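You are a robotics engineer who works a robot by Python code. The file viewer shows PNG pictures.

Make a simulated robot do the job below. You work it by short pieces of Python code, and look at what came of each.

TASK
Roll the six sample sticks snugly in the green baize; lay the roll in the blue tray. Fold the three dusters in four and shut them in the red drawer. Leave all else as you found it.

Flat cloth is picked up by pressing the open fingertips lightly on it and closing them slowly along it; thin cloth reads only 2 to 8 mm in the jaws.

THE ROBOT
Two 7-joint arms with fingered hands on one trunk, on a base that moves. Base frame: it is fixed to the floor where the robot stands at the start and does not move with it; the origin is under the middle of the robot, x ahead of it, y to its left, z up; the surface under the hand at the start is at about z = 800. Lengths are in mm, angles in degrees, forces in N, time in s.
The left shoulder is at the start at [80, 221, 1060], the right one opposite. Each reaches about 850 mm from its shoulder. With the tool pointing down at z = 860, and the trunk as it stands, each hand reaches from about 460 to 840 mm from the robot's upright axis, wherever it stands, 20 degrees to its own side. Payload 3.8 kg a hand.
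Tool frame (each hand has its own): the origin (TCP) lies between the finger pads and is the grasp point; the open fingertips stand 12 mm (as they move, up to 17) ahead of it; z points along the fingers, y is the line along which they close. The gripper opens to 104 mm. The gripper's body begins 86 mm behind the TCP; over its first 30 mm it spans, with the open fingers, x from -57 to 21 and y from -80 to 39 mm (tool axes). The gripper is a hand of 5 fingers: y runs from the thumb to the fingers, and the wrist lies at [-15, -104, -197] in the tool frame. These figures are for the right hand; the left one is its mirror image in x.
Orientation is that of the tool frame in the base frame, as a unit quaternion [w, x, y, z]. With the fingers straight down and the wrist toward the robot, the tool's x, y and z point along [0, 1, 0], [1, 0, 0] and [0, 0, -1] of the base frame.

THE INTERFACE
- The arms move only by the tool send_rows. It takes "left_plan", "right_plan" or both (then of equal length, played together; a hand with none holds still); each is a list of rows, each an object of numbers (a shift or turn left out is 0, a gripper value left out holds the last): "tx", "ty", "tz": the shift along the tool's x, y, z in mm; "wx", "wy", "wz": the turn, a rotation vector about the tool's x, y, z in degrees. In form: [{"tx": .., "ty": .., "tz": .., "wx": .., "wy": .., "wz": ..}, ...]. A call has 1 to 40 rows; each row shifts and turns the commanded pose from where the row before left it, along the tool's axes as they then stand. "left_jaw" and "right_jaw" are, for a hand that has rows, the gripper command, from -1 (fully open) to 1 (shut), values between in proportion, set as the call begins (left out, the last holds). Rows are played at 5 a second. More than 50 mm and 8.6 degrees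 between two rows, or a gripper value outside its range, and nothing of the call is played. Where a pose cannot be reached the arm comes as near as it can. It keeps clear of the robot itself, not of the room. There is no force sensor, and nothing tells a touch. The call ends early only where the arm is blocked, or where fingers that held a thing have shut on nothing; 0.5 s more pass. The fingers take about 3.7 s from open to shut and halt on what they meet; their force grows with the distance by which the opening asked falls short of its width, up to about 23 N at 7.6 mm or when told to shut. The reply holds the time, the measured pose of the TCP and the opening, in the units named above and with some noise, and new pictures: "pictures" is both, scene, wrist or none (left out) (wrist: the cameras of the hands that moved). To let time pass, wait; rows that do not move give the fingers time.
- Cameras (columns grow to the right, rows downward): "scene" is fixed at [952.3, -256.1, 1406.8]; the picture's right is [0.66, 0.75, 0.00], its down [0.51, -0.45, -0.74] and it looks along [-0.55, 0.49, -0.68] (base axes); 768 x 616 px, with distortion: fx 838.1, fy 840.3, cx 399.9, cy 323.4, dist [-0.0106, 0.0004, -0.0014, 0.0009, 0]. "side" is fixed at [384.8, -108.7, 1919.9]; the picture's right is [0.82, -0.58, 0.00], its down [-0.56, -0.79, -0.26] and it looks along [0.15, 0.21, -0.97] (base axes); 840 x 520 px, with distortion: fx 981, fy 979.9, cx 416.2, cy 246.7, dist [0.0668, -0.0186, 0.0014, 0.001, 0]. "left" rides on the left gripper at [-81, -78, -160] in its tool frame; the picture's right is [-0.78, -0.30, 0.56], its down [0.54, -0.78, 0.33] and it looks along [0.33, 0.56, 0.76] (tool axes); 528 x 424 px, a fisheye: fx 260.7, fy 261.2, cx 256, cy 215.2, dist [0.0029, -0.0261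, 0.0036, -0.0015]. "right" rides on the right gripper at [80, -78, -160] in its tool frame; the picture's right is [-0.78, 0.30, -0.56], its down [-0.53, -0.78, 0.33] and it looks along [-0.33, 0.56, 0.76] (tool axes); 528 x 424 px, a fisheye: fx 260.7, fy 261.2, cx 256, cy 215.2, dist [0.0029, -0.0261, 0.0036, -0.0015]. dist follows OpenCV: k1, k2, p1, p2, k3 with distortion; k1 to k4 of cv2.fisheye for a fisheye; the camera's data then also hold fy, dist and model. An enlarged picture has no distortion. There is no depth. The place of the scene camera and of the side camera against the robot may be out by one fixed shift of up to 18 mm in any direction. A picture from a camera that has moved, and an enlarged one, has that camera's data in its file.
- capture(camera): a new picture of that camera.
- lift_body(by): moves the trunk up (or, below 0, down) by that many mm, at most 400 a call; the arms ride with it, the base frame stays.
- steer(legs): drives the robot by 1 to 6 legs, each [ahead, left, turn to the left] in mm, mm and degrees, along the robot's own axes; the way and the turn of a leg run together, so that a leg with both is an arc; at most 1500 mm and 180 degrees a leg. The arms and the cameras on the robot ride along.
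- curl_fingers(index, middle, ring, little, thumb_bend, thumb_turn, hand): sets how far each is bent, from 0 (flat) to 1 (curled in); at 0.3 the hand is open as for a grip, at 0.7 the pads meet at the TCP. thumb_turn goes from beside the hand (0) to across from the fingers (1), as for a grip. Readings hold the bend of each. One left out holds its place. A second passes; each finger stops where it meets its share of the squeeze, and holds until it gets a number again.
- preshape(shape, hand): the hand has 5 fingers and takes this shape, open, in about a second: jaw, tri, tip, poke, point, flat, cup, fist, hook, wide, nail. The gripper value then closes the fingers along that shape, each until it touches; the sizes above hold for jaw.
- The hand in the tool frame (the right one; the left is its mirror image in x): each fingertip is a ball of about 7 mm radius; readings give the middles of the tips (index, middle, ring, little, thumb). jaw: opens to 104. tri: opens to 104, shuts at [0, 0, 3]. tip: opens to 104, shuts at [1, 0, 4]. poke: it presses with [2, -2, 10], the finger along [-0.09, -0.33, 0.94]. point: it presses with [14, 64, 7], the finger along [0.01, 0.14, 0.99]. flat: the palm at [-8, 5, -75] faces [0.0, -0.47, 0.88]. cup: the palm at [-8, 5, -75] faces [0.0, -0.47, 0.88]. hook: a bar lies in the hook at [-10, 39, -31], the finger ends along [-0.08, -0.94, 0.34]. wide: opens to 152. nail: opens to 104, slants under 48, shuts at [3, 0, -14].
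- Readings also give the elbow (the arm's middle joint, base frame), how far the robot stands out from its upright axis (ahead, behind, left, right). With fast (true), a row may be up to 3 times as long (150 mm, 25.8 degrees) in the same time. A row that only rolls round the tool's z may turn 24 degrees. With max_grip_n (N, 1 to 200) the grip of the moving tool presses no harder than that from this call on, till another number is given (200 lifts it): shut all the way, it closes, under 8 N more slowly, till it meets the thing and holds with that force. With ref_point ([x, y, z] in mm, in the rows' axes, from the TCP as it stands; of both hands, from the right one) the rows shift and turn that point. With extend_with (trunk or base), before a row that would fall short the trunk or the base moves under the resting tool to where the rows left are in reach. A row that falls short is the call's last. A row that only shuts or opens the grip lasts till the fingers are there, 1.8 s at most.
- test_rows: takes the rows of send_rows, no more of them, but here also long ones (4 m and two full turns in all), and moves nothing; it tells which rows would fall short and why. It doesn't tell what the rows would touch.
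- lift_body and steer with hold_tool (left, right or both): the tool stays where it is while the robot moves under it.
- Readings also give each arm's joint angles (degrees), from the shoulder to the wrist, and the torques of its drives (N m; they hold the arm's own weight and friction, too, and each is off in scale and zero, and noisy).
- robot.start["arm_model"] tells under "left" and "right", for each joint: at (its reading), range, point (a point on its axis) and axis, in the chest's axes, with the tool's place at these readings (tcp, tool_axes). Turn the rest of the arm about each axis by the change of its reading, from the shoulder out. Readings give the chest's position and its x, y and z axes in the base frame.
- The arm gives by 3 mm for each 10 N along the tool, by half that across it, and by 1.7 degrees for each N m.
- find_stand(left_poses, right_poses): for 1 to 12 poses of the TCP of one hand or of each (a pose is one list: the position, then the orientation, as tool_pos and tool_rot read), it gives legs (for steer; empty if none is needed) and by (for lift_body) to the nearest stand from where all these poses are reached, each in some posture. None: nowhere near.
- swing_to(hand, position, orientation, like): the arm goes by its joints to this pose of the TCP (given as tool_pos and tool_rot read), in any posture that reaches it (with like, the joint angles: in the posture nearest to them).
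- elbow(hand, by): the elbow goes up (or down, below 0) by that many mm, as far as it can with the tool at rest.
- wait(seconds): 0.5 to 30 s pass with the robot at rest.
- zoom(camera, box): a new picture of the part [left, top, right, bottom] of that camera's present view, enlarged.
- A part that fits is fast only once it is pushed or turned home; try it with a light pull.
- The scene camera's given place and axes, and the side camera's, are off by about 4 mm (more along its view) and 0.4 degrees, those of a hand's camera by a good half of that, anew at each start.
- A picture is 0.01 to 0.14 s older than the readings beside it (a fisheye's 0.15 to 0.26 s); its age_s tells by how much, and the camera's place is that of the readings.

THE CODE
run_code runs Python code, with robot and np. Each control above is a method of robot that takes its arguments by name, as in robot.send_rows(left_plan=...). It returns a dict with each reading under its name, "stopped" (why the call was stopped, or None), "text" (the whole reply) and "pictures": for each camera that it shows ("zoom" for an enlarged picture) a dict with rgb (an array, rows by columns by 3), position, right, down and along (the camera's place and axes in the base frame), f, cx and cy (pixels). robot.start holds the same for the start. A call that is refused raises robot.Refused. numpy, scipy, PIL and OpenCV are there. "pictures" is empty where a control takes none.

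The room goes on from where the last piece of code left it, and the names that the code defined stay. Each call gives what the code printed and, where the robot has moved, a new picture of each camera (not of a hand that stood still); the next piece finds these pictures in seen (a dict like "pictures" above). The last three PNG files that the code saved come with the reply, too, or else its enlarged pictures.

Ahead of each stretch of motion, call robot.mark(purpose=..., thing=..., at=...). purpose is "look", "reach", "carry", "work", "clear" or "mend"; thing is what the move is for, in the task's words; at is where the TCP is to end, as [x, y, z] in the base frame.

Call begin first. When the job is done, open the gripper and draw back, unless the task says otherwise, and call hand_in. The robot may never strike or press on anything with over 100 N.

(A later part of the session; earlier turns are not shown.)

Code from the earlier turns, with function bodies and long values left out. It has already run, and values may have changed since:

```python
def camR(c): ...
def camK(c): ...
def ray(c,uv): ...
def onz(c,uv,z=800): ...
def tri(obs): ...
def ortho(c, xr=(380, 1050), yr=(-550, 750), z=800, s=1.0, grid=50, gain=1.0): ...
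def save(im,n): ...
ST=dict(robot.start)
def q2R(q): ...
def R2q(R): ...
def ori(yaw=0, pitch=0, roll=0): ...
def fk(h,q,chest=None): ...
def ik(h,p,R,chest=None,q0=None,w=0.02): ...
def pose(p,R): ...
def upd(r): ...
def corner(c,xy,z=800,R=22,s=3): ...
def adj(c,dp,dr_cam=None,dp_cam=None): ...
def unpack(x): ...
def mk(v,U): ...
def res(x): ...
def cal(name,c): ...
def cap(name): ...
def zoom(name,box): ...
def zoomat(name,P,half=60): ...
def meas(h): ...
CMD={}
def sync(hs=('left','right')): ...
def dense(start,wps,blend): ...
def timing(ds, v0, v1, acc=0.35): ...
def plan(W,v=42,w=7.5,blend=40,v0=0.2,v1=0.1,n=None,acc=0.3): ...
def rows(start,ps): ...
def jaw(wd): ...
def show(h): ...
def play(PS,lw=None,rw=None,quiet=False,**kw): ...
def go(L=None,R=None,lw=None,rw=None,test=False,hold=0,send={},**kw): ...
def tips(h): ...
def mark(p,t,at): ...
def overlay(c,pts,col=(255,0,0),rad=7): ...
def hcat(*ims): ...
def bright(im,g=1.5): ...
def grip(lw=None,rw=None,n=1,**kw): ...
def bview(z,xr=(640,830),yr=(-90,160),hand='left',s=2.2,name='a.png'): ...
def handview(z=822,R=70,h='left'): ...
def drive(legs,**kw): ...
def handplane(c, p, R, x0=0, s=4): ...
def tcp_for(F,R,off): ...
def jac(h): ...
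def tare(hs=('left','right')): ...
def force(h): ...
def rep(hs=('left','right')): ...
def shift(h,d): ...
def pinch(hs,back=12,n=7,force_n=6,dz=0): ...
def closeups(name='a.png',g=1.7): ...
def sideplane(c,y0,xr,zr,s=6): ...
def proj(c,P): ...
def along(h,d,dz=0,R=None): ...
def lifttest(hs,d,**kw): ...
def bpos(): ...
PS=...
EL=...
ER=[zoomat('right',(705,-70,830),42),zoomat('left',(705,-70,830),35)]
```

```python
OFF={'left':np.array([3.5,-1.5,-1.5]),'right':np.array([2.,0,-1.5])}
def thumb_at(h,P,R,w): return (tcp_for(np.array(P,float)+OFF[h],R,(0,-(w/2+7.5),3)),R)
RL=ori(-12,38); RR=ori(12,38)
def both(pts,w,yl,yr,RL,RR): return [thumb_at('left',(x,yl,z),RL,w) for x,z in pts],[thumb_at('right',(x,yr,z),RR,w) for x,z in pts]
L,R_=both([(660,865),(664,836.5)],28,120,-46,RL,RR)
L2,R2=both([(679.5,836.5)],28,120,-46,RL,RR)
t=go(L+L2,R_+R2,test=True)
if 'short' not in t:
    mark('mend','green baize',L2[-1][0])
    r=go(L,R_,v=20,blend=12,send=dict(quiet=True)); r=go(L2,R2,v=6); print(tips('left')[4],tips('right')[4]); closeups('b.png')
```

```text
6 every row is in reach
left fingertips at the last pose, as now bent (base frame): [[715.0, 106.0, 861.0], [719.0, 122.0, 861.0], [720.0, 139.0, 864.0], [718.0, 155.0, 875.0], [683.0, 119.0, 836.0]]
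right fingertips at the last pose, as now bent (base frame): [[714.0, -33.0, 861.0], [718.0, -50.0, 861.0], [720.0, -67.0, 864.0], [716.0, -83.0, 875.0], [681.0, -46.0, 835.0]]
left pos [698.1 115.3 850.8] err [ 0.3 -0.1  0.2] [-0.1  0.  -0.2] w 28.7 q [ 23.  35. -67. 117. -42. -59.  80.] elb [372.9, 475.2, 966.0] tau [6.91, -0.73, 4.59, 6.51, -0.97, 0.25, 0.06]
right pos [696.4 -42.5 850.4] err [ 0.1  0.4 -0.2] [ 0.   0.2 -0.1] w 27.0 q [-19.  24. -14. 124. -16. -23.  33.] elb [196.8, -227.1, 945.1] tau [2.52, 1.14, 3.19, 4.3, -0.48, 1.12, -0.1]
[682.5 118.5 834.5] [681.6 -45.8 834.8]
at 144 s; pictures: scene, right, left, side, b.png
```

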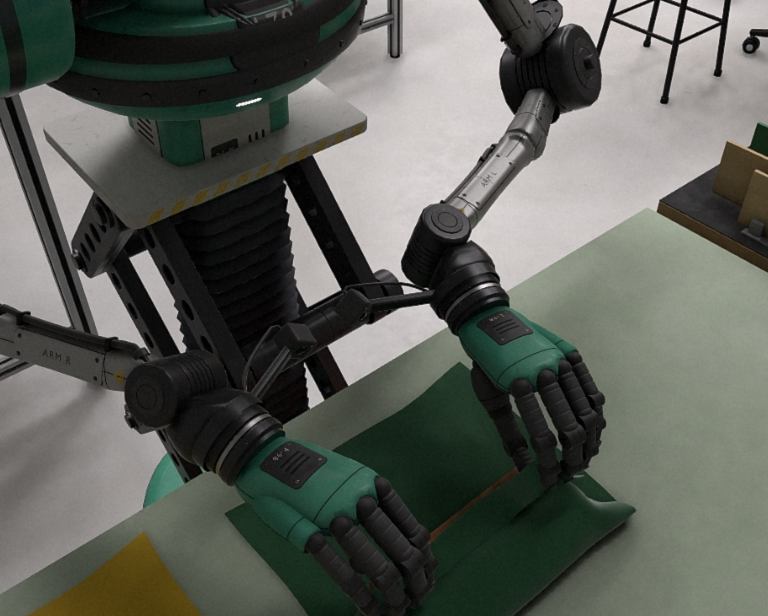

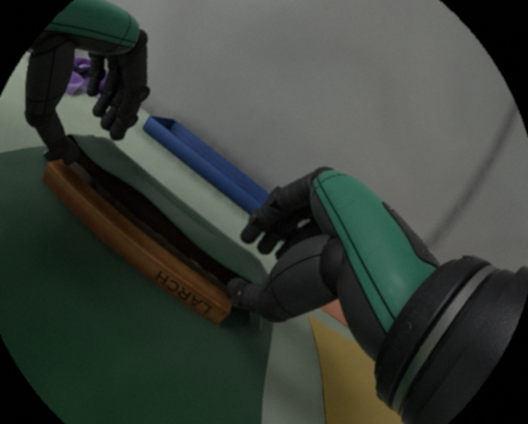

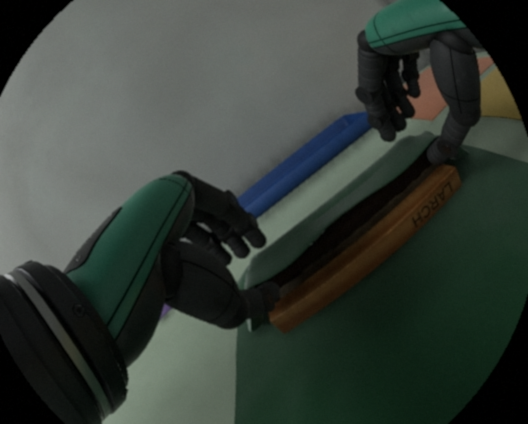

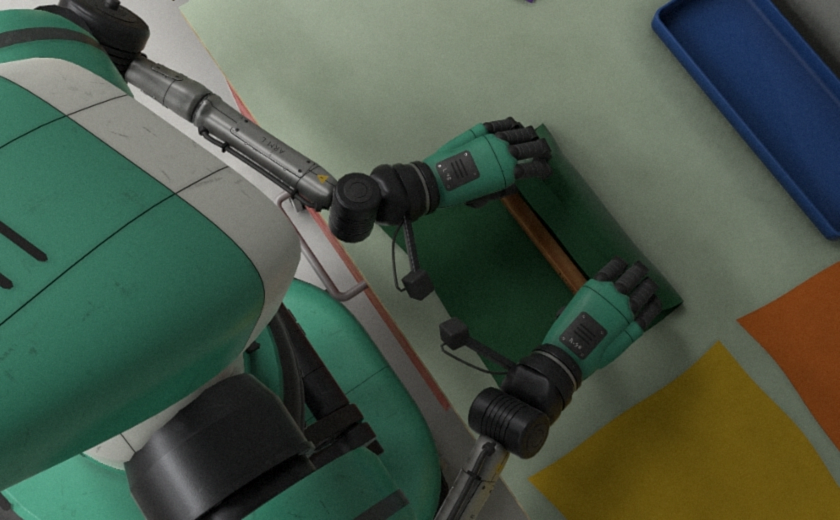

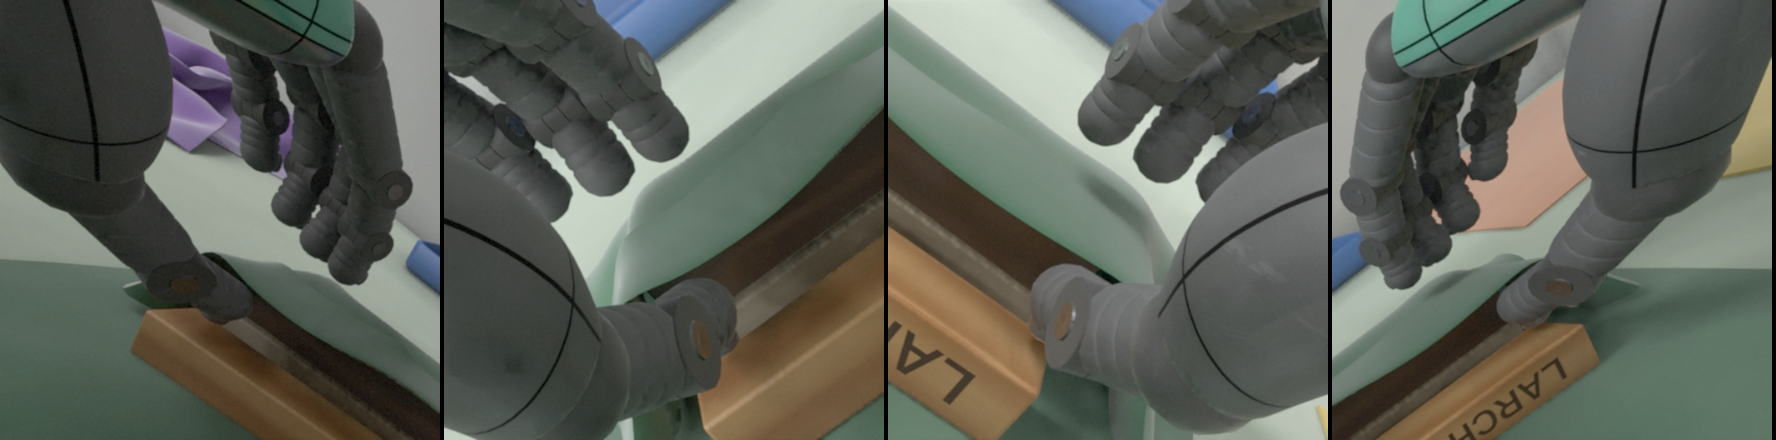

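```python
L,R_=both([(680.5,845)],28,120,-46,RL,RR)
PS=plan({'left':L,'right':R_},v=6); 
for h in PS: PS[h]+=[PS[h][-1]]*4
r=play(PS,0,0,quiet=True,max_grip_n=25); rep()
r=go([((705,117,885),ori(-13,32)),((740,119,900),ori(-14,26))],[((703,-44,885),ori(13,32)),((738,-46,900),ori(14,26))],v=22,blend=20,send=dict(quiet=True)); rep(); closeups('b.png'); print(bpos())
```

```text
left z 859.6 cmd 859.1 F (array([14.6, -7.3, -6.2]), 1.1) w 0.0 tips [ 4.7  5.8 -0.8  4.9 -0.6 -0.2 -6.8  3.5]
right z 859.2 cmd 859.1 F (array([21.5,  3.5, -6.2]), 1.6) w 0.0 tips [ 6.1  5.1  3.9  4.4  0.1  1.1 -3.3  4. ]
left z 900.4 cmd 900.0 F (array([ 2.7, -3.2, -1.1]), 0.9) w 0.0 tips [ 5.2  4.5  1.6  6.  -0.6 -0.2 -5.5  4.5]
right z 899.9 cmd 900.0 F (array([ 1.7,  2.4, -0.5]), 0.8) w 0.0 tips [ 7.2  5.6  3.9  4.4 -1.4  0.6 -2.3  3.9]
[729.2 682.5 679.  657. ]
at 148 s; pictures: scene, right, left, side, b.png
```

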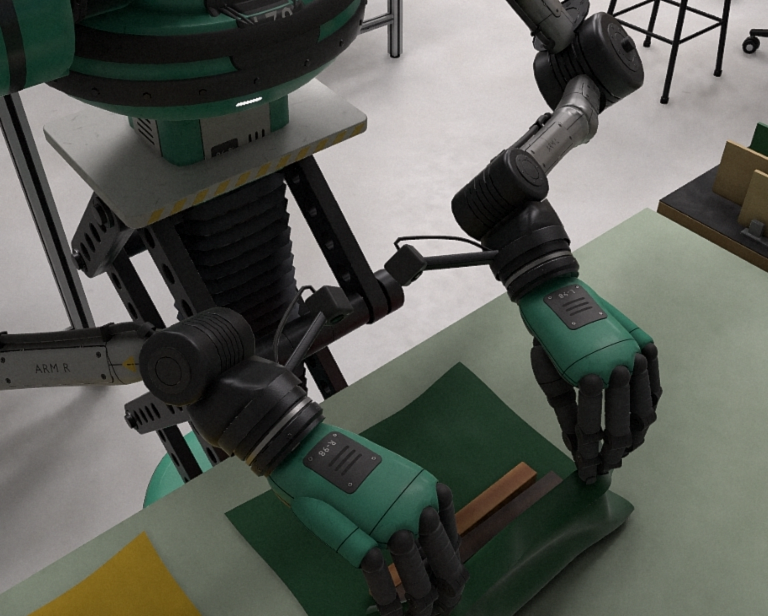

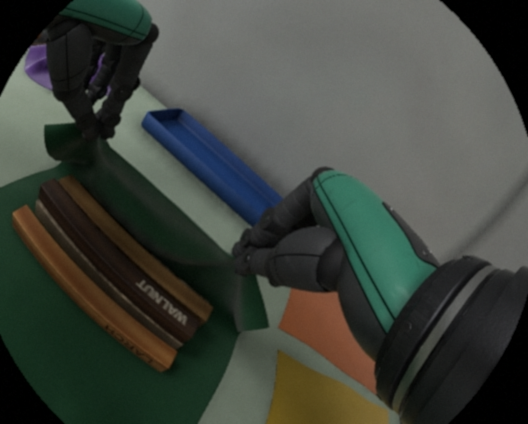

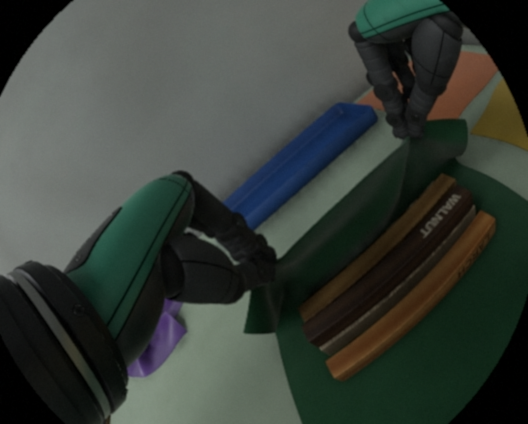

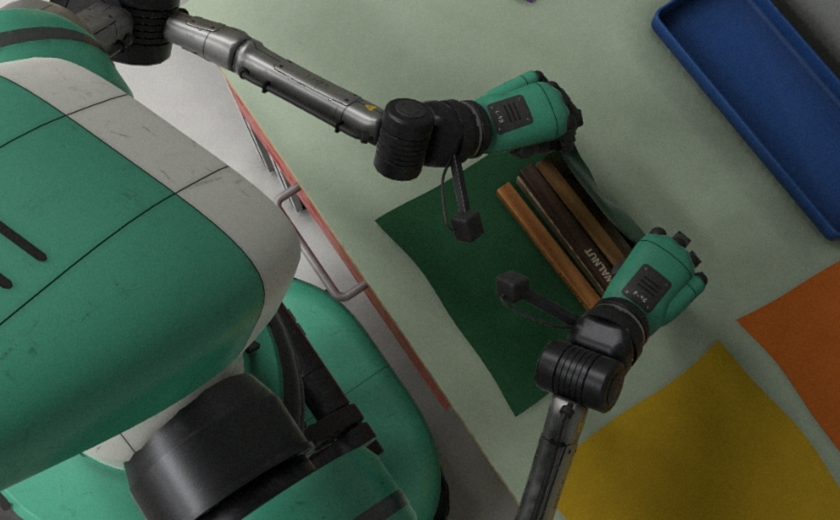

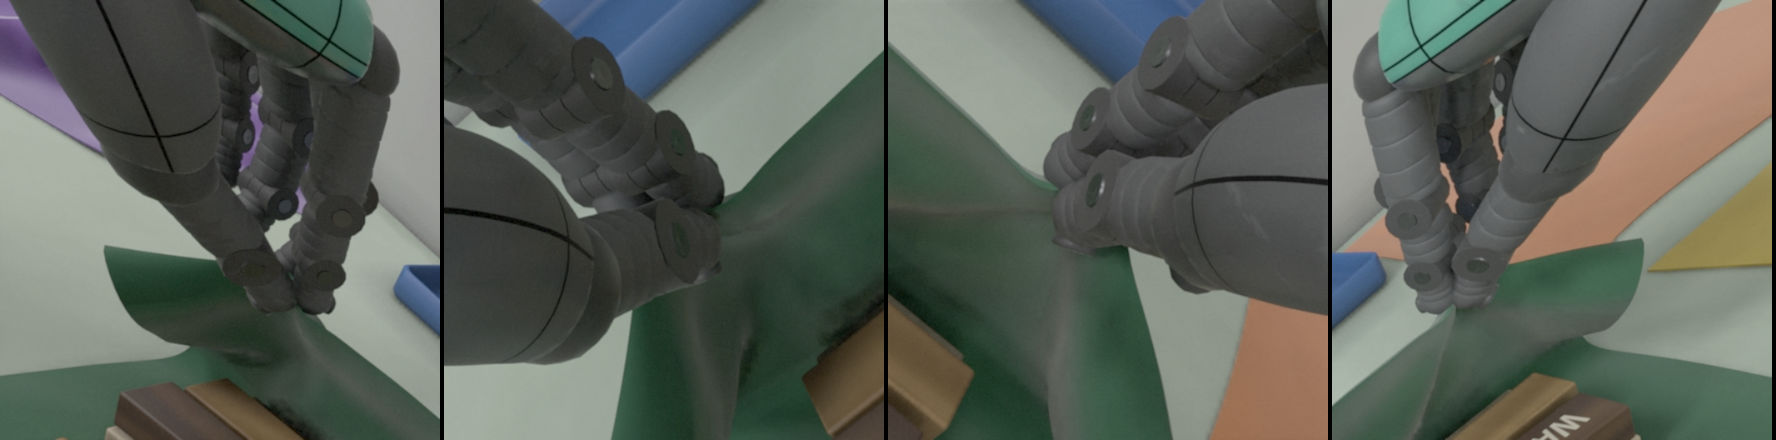

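```python
mark('mend','green baize',(850,122,820))
r=go([((800,121,890),ori(-16,18)),((848,122,850),ori(-18,8)),((848,122,821),ori(-19,3))],[((797,-48,890),ori(16,18)),((844,-50,850),ori(18,8)),((844,-50,820.5),ori(19,3))],v=26,blend=25,send=dict(quiet=True)); closeups('b.png')
mark('clear','green baize',(800,130,900))
PS=plan({'left':[((848,122,855),),((780,150,905),ori(-14,10))],'right':[((844,-50,855),),((780,-75,905),ori(14,10))]},v=30,blend=20,v1=0.3)
for h in PS: PS[h]=[CMD[h]]*3+PS[h]
r=play(PS,24,24,quiet=True); print(ST['time_s'],bpos())
kw=dict(xr=(460,900),yr=(-130,210),z=809,s=1.6,gain=1.8,grid=20)
save(hcat(ortho(cap('side'),**kw),ortho(cap('left'),**kw),ortho(cap('right'),**kw)),'a.png'); bview(843,hand=None,name='c.png',xr=(620,830))
```

```text
153.3 [751.5 732.5 718.8 713.2 713.  712.8 712.2 711.2 710.5 710.2 710.  686.  684.2 662. ]
at 153 s; pictures: scene, right, left, side, b.png, a.png, c.png
```

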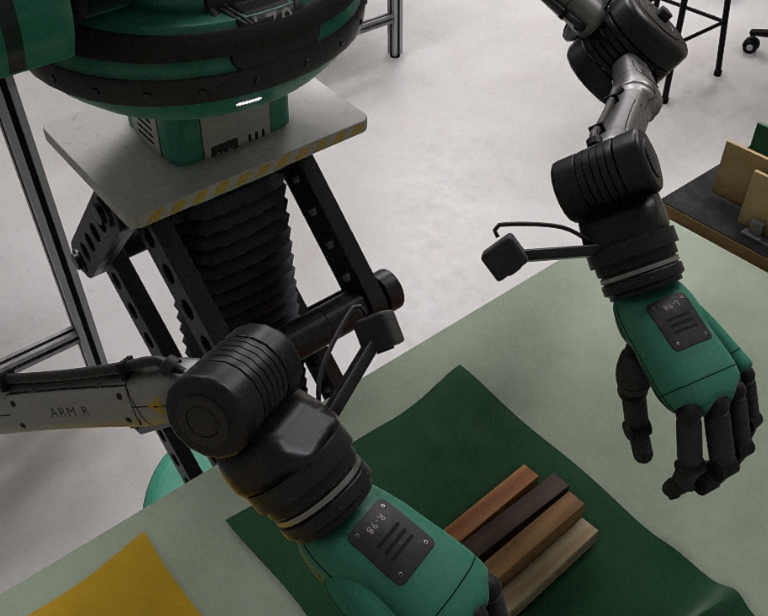

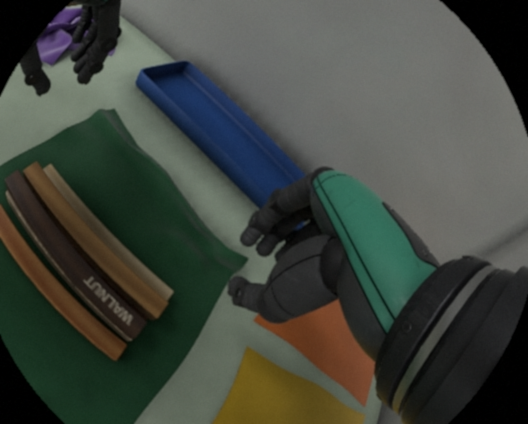

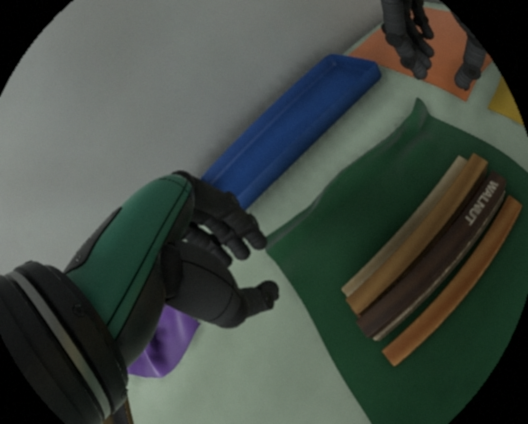

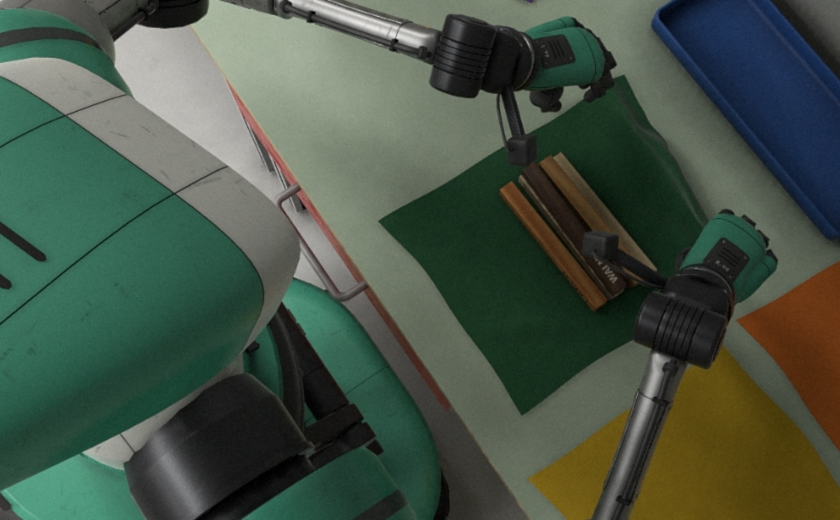

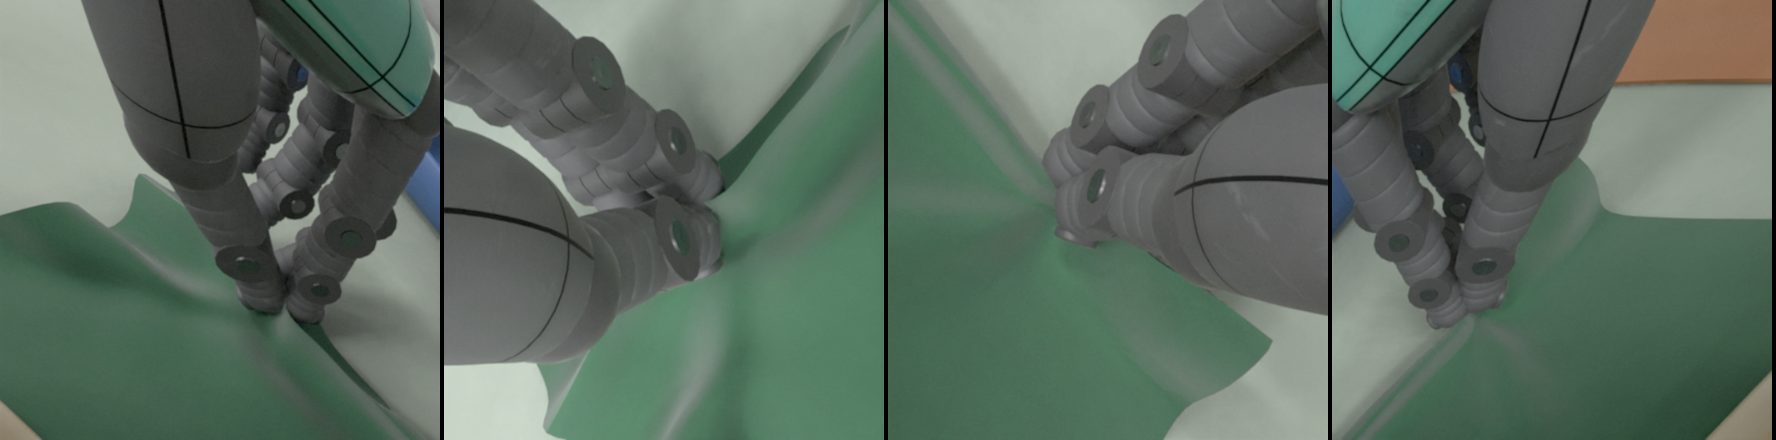

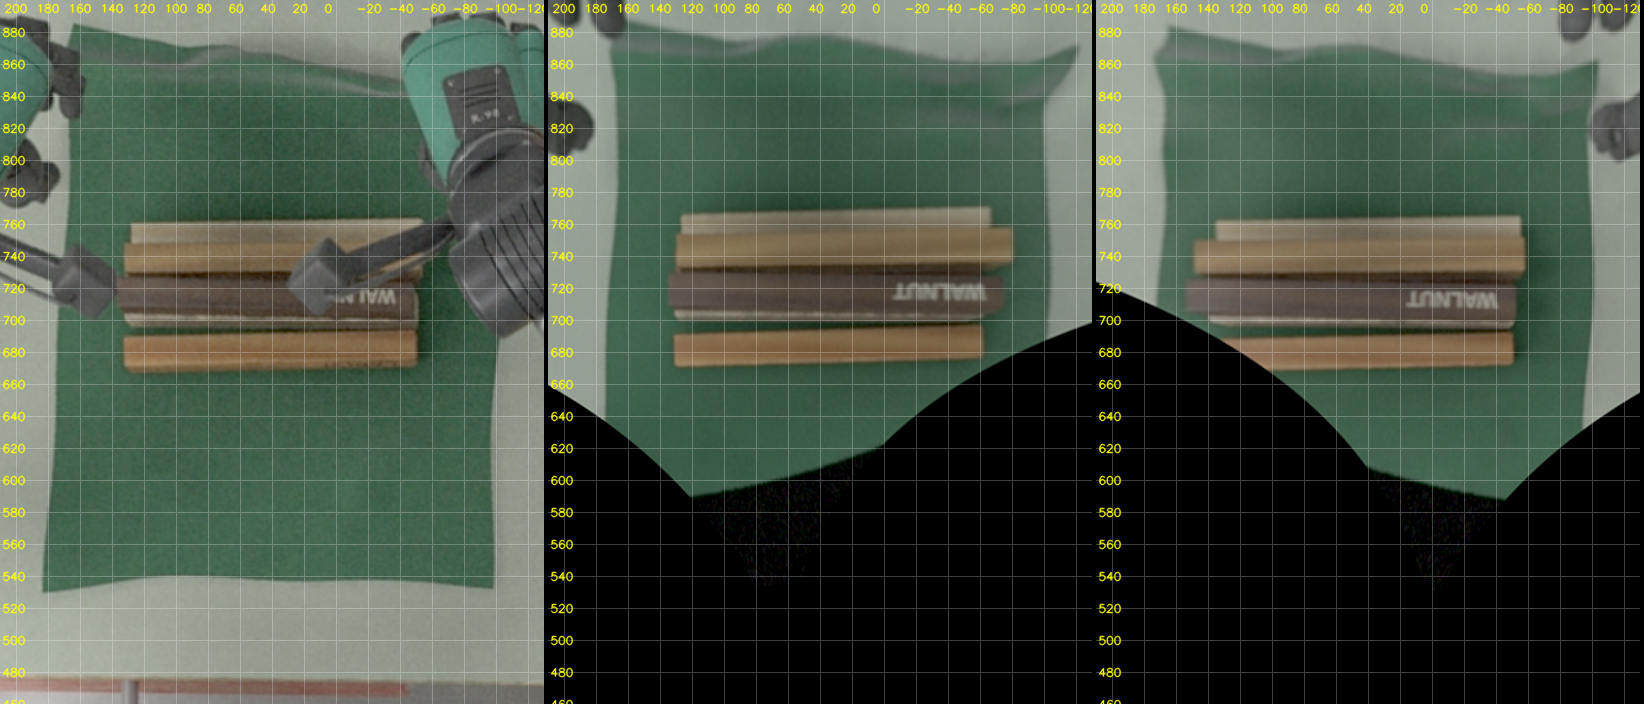

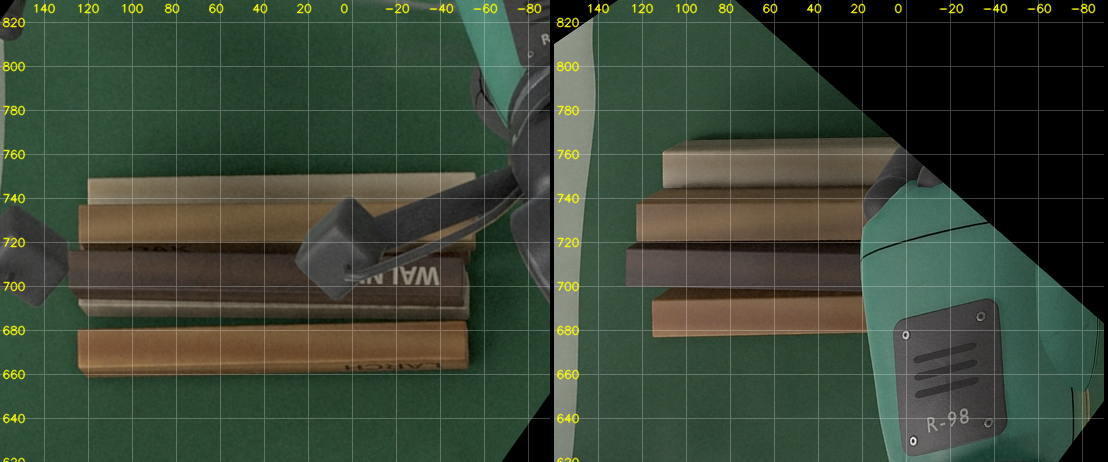

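```python
mark('reach','sample sticks',(717.5,34,822))
r=go([((730,70,890),ori(-4)),((717.5,34,868),ori(-1))],[((740,-150,915),ori(14,5)),((690,-170,915),ori(14,5))],lw=101,n=12,blend=20,send=dict(quiet=True,max_grip_n=6)); print(ST['left_width'])
r=go([((717.5,34,822),)],v=16,send=dict(quiet=True))
mark('work','sample sticks',(705,35,822))
PS=plan({'left':[((705,35,822),ori(-4))]},n=7); PS['left']=[CMD['left']]*3+PS['left']
r=play(PS,69); print(bpos()); bview(843,name='c.png',xr=(620,830))
```

```text
96.6
left pos [705.2  35.  822. ] err [0.2 0.  0. ] [0.  0.2 0.1] w 69.0 q [ 46.  12. -70.  96.   9. -84.  67.] elb [480.2, 362.1, 989.9] tau [10.03, -4.29, 5.63, 5.26, -0.65, 0.2, 0.01]
[728.2 659.8]
at 161 s; pictures: scene, right, left, side, c.png
```

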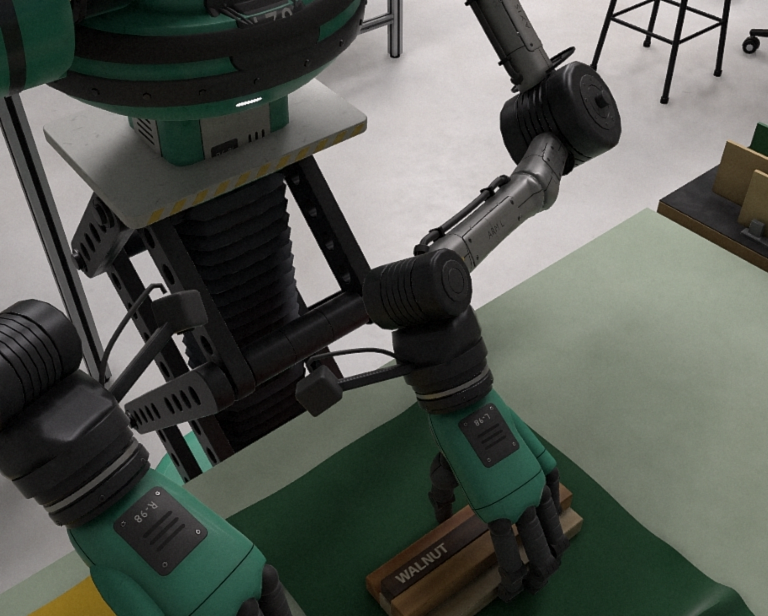

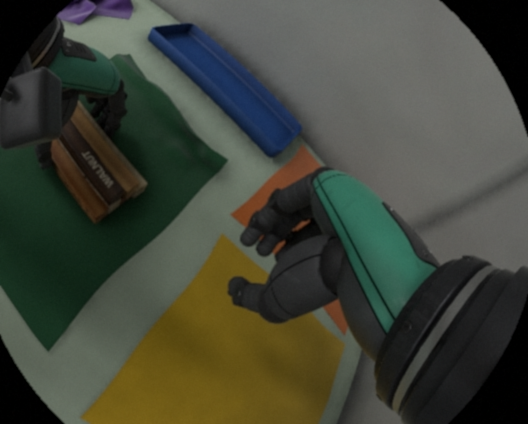

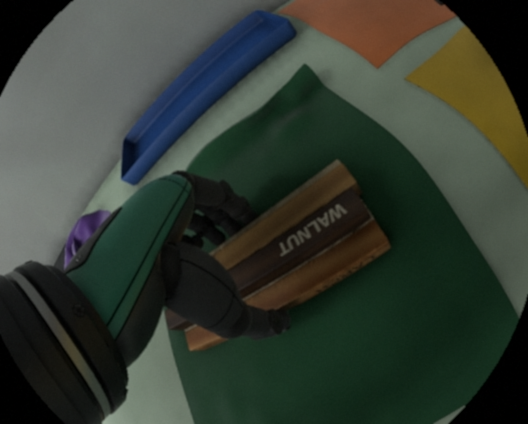

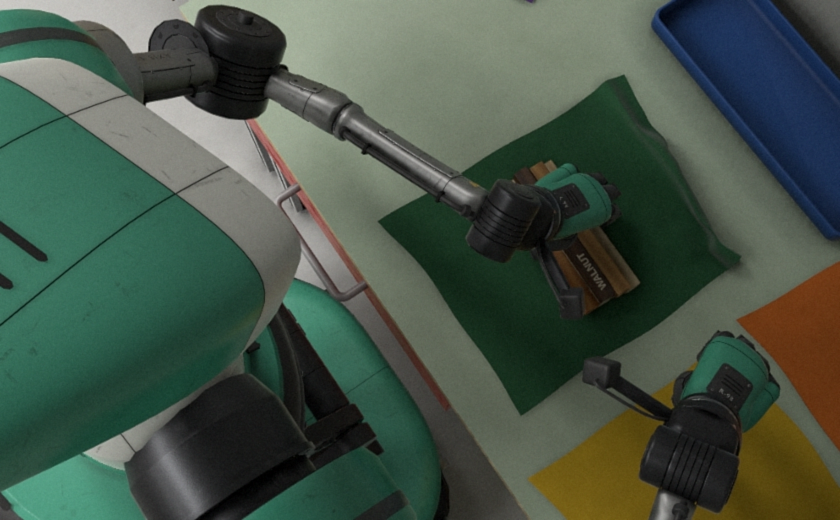

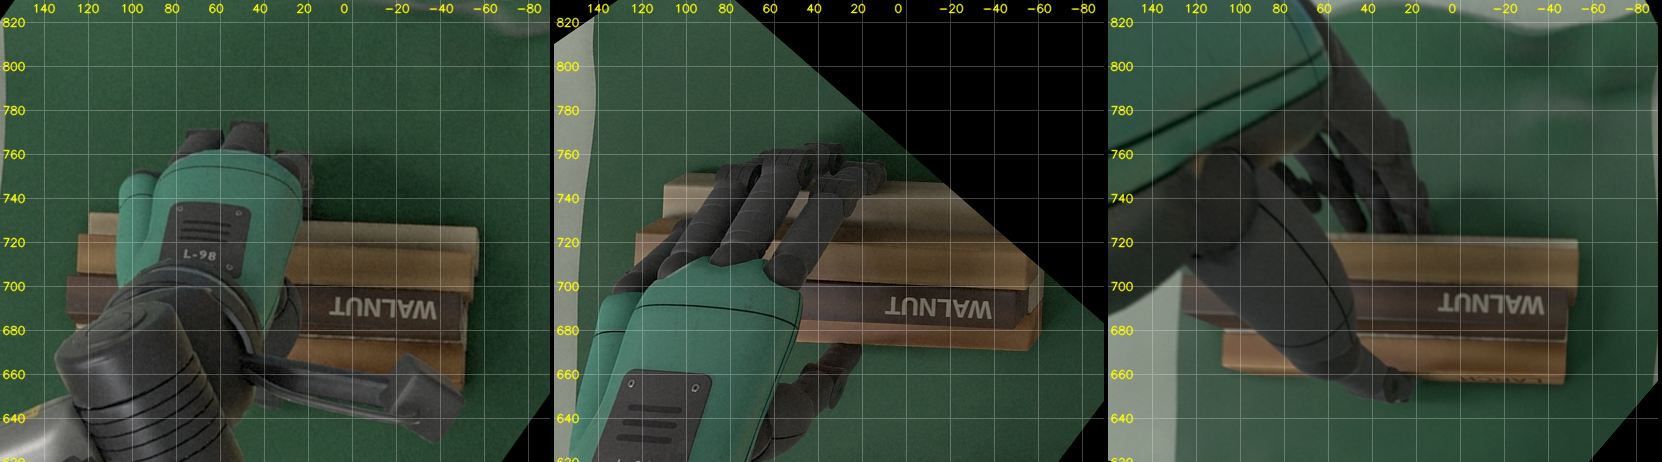

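```python
r=go([((705,35,822),ori(-2.5))],v=10,w=2,send=dict(quiet=True))
mark('clear','sample sticks',(730,110,890)); r=grip(lw=82,max_grip_n=25,quiet=True)
r=go([((705,36,875),),((745,125,890),ori(-13,-2))],[((710,-140,905),),((745,-55,890),ori(13,-2))],v=35,blend=25,send=dict(quiet=True))
mark('reach','green baize',(560,125,816))
r=drive([[-175,0,0]])
Lw=[((556,125,816),)]; Rw=[((556,-55,816),)]
print(CMD['left'][0],CMD['right'][0])
RL=ori(-14,45); RR=ori(14,45)
L,R_=both([(440,830),(445,780),(466,780),(467,803)],44,130,-50,RL,RR)
t=go(Lw+[((481,125,816),),((470,125,850),)]+L,Rw+[((481,-55,816),),((470,-55,850),)]+R_,test=True,blend=5)
```

```text
base [67.4, 109.0, 0.2] chest [66.3, 109.0, 1206.6] [580.0, 370.0, 400.0, 460.0] [('left', array([570.7, 126.6, 888.3])), ('right', array([571.3, -53.5, 888.1]))]
[570.7 126.6 888.3] [571.3 -53.5 888.1]
16 every row is in reach
left fingertips at the last pose, as now bent (base frame): [[520.0, 109.0, 857.0], [525.0, 126.0, 857.0], [527.0, 143.0, 860.0], [520.0, 159.0, 870.0], [455.0, 132.0, 789.0]]
right fingertips at the last pose, as now bent (base frame): [[499.0, -36.0, 837.0], [503.0, -52.0, 837.0], [506.0, -69.0, 840.0], [501.0, -86.0, 850.0], [473.0, -48.0, 810.0]]
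at 167 s; pictures: scene, right, left, side
```

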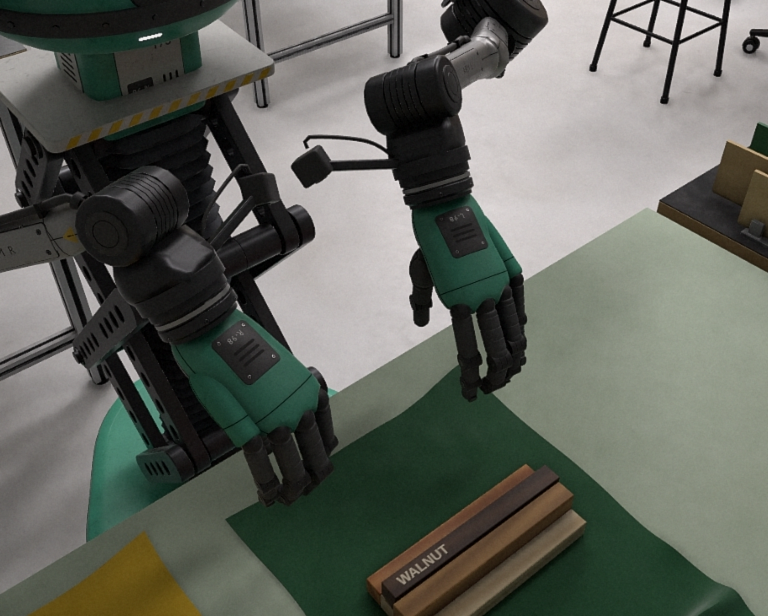

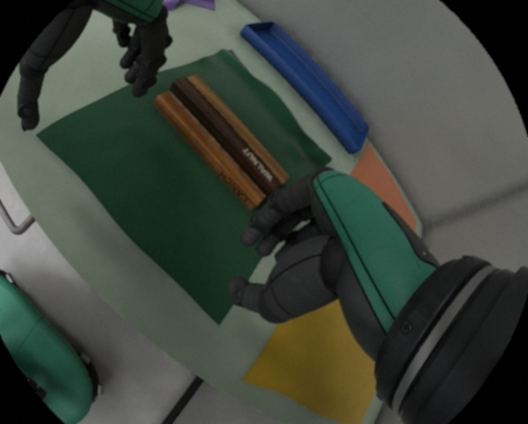

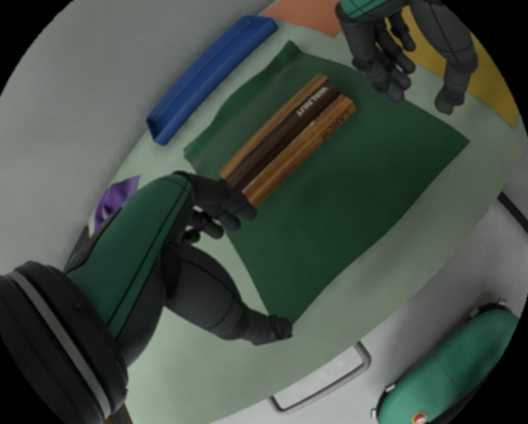

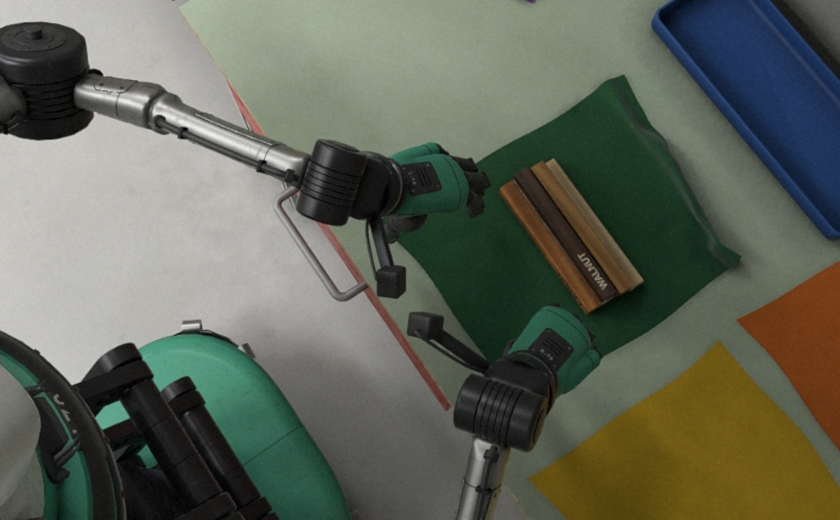

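```python
RL=ori(-13,-2); RR=ori(13,-2)
r=go([((543,128,850),RL),((540,128,826),RL)],[((542,-52,850),RR),((538.5,-52,826),RR)],lw=44,rw=44,v=20,n=7,blend=15,send=dict(quiet=True)); tare()
r=go([((540,128,815.5),)],[((538.5,-52,815),)],v=6,send=dict(quiet=True)); rep(); print(bpos(),tips('left')[1],tips('right')[1])
```

```text
left z 817.7 cmd 815.5 F (array([ 1.7, -0.2, -0.6]), 0.9) w 44.9 tips [ 29.    4.1  29.1   4.4  29.7   1.1 -28.9   3.2]
right z 816.9 cmd 815.0 F (array([0.5, 0.3, 0.2]), 0.7) w 43.5 tips [ 28.4   4.   29.4   3.6  29.7   0.5 -30.6   3.2]
[732.8 655.2] [568.5 132.2 812.4] [566.9 -56.7 812.3]
at 170 s; pictures: scene, right, left, side, 490_zoom.png
```

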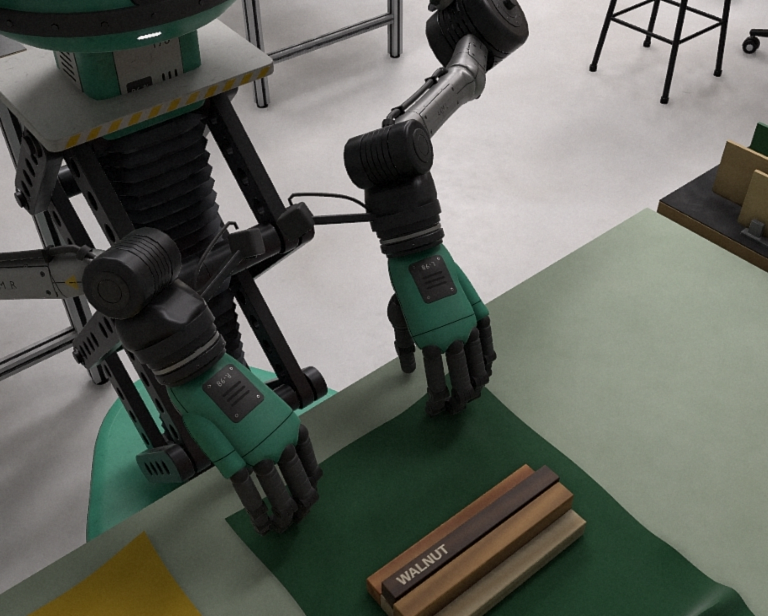

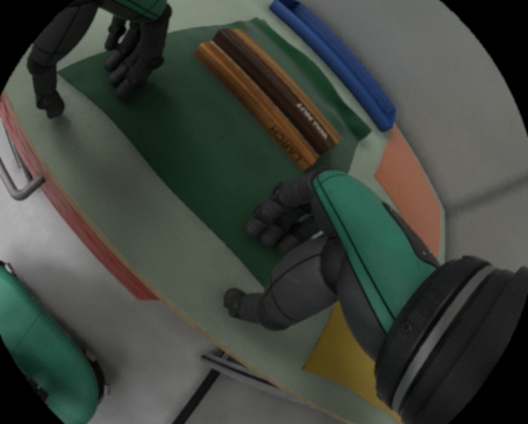

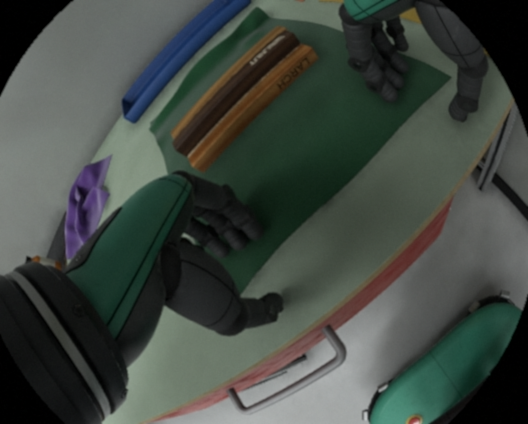

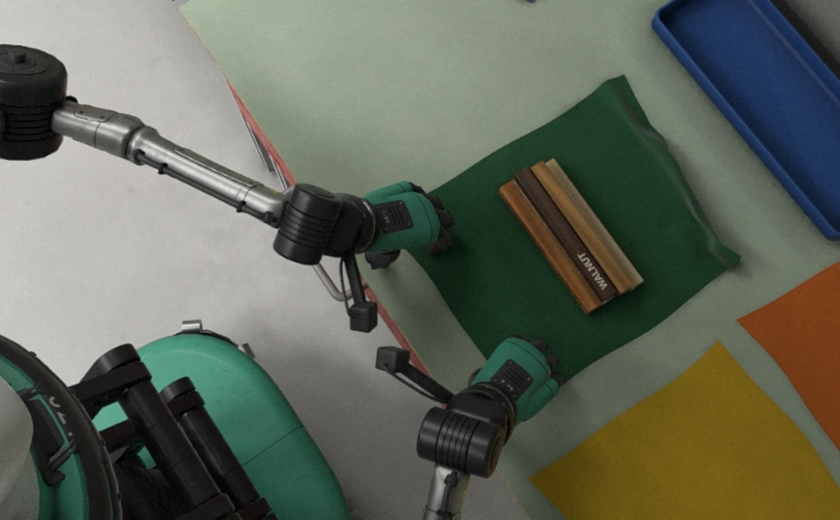

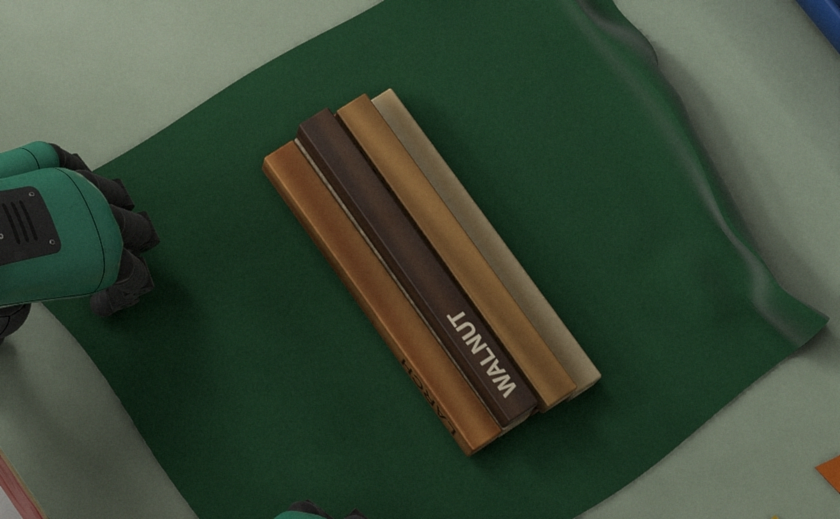

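```python
mark('work','green baize',(460,128,814))
r=go([shift('left',(0,0,-1.6)),shift('left',(-80,0,-1.6))],[shift('right',(0,0,-1.6)),shift('right',(-80,0,-1.6))],v=16,blend=0,v0=0.1,send=dict(quiet=True)); rep(); print(ST['time_s'])
kw=dict(xr=(420,840),yr=(-130,210),z=809,s=1.6,gain=1.8,grid=20)
save(hcat(ortho(cap('side'),**kw),ortho(cap('scene'),**kw),ortho(cap('left'),**kw)),'a.png'); closeups('b.png'); bview(843,hand=None,name='c.png',xr=(540,750))
```

```text
left z 817.0 cmd 813.9 F (array([ 3.5, -0.8,  2.7]), 6.2) w 44.4 tips [ 27.5   4.2  28.6   3.2  29.7   1.1 -28.9   3.2]
right z 816.2 cmd 813.4 F (array([3.2, 0.9, 2.5]), 5.9) w 44.4 tips [ 28.9   3.8  29.4   3.6  29.7   0.5 -30.6   3.2]
172.4
at 173 s; pictures: scene, right, left, side, a.png, b.png, c.png
```

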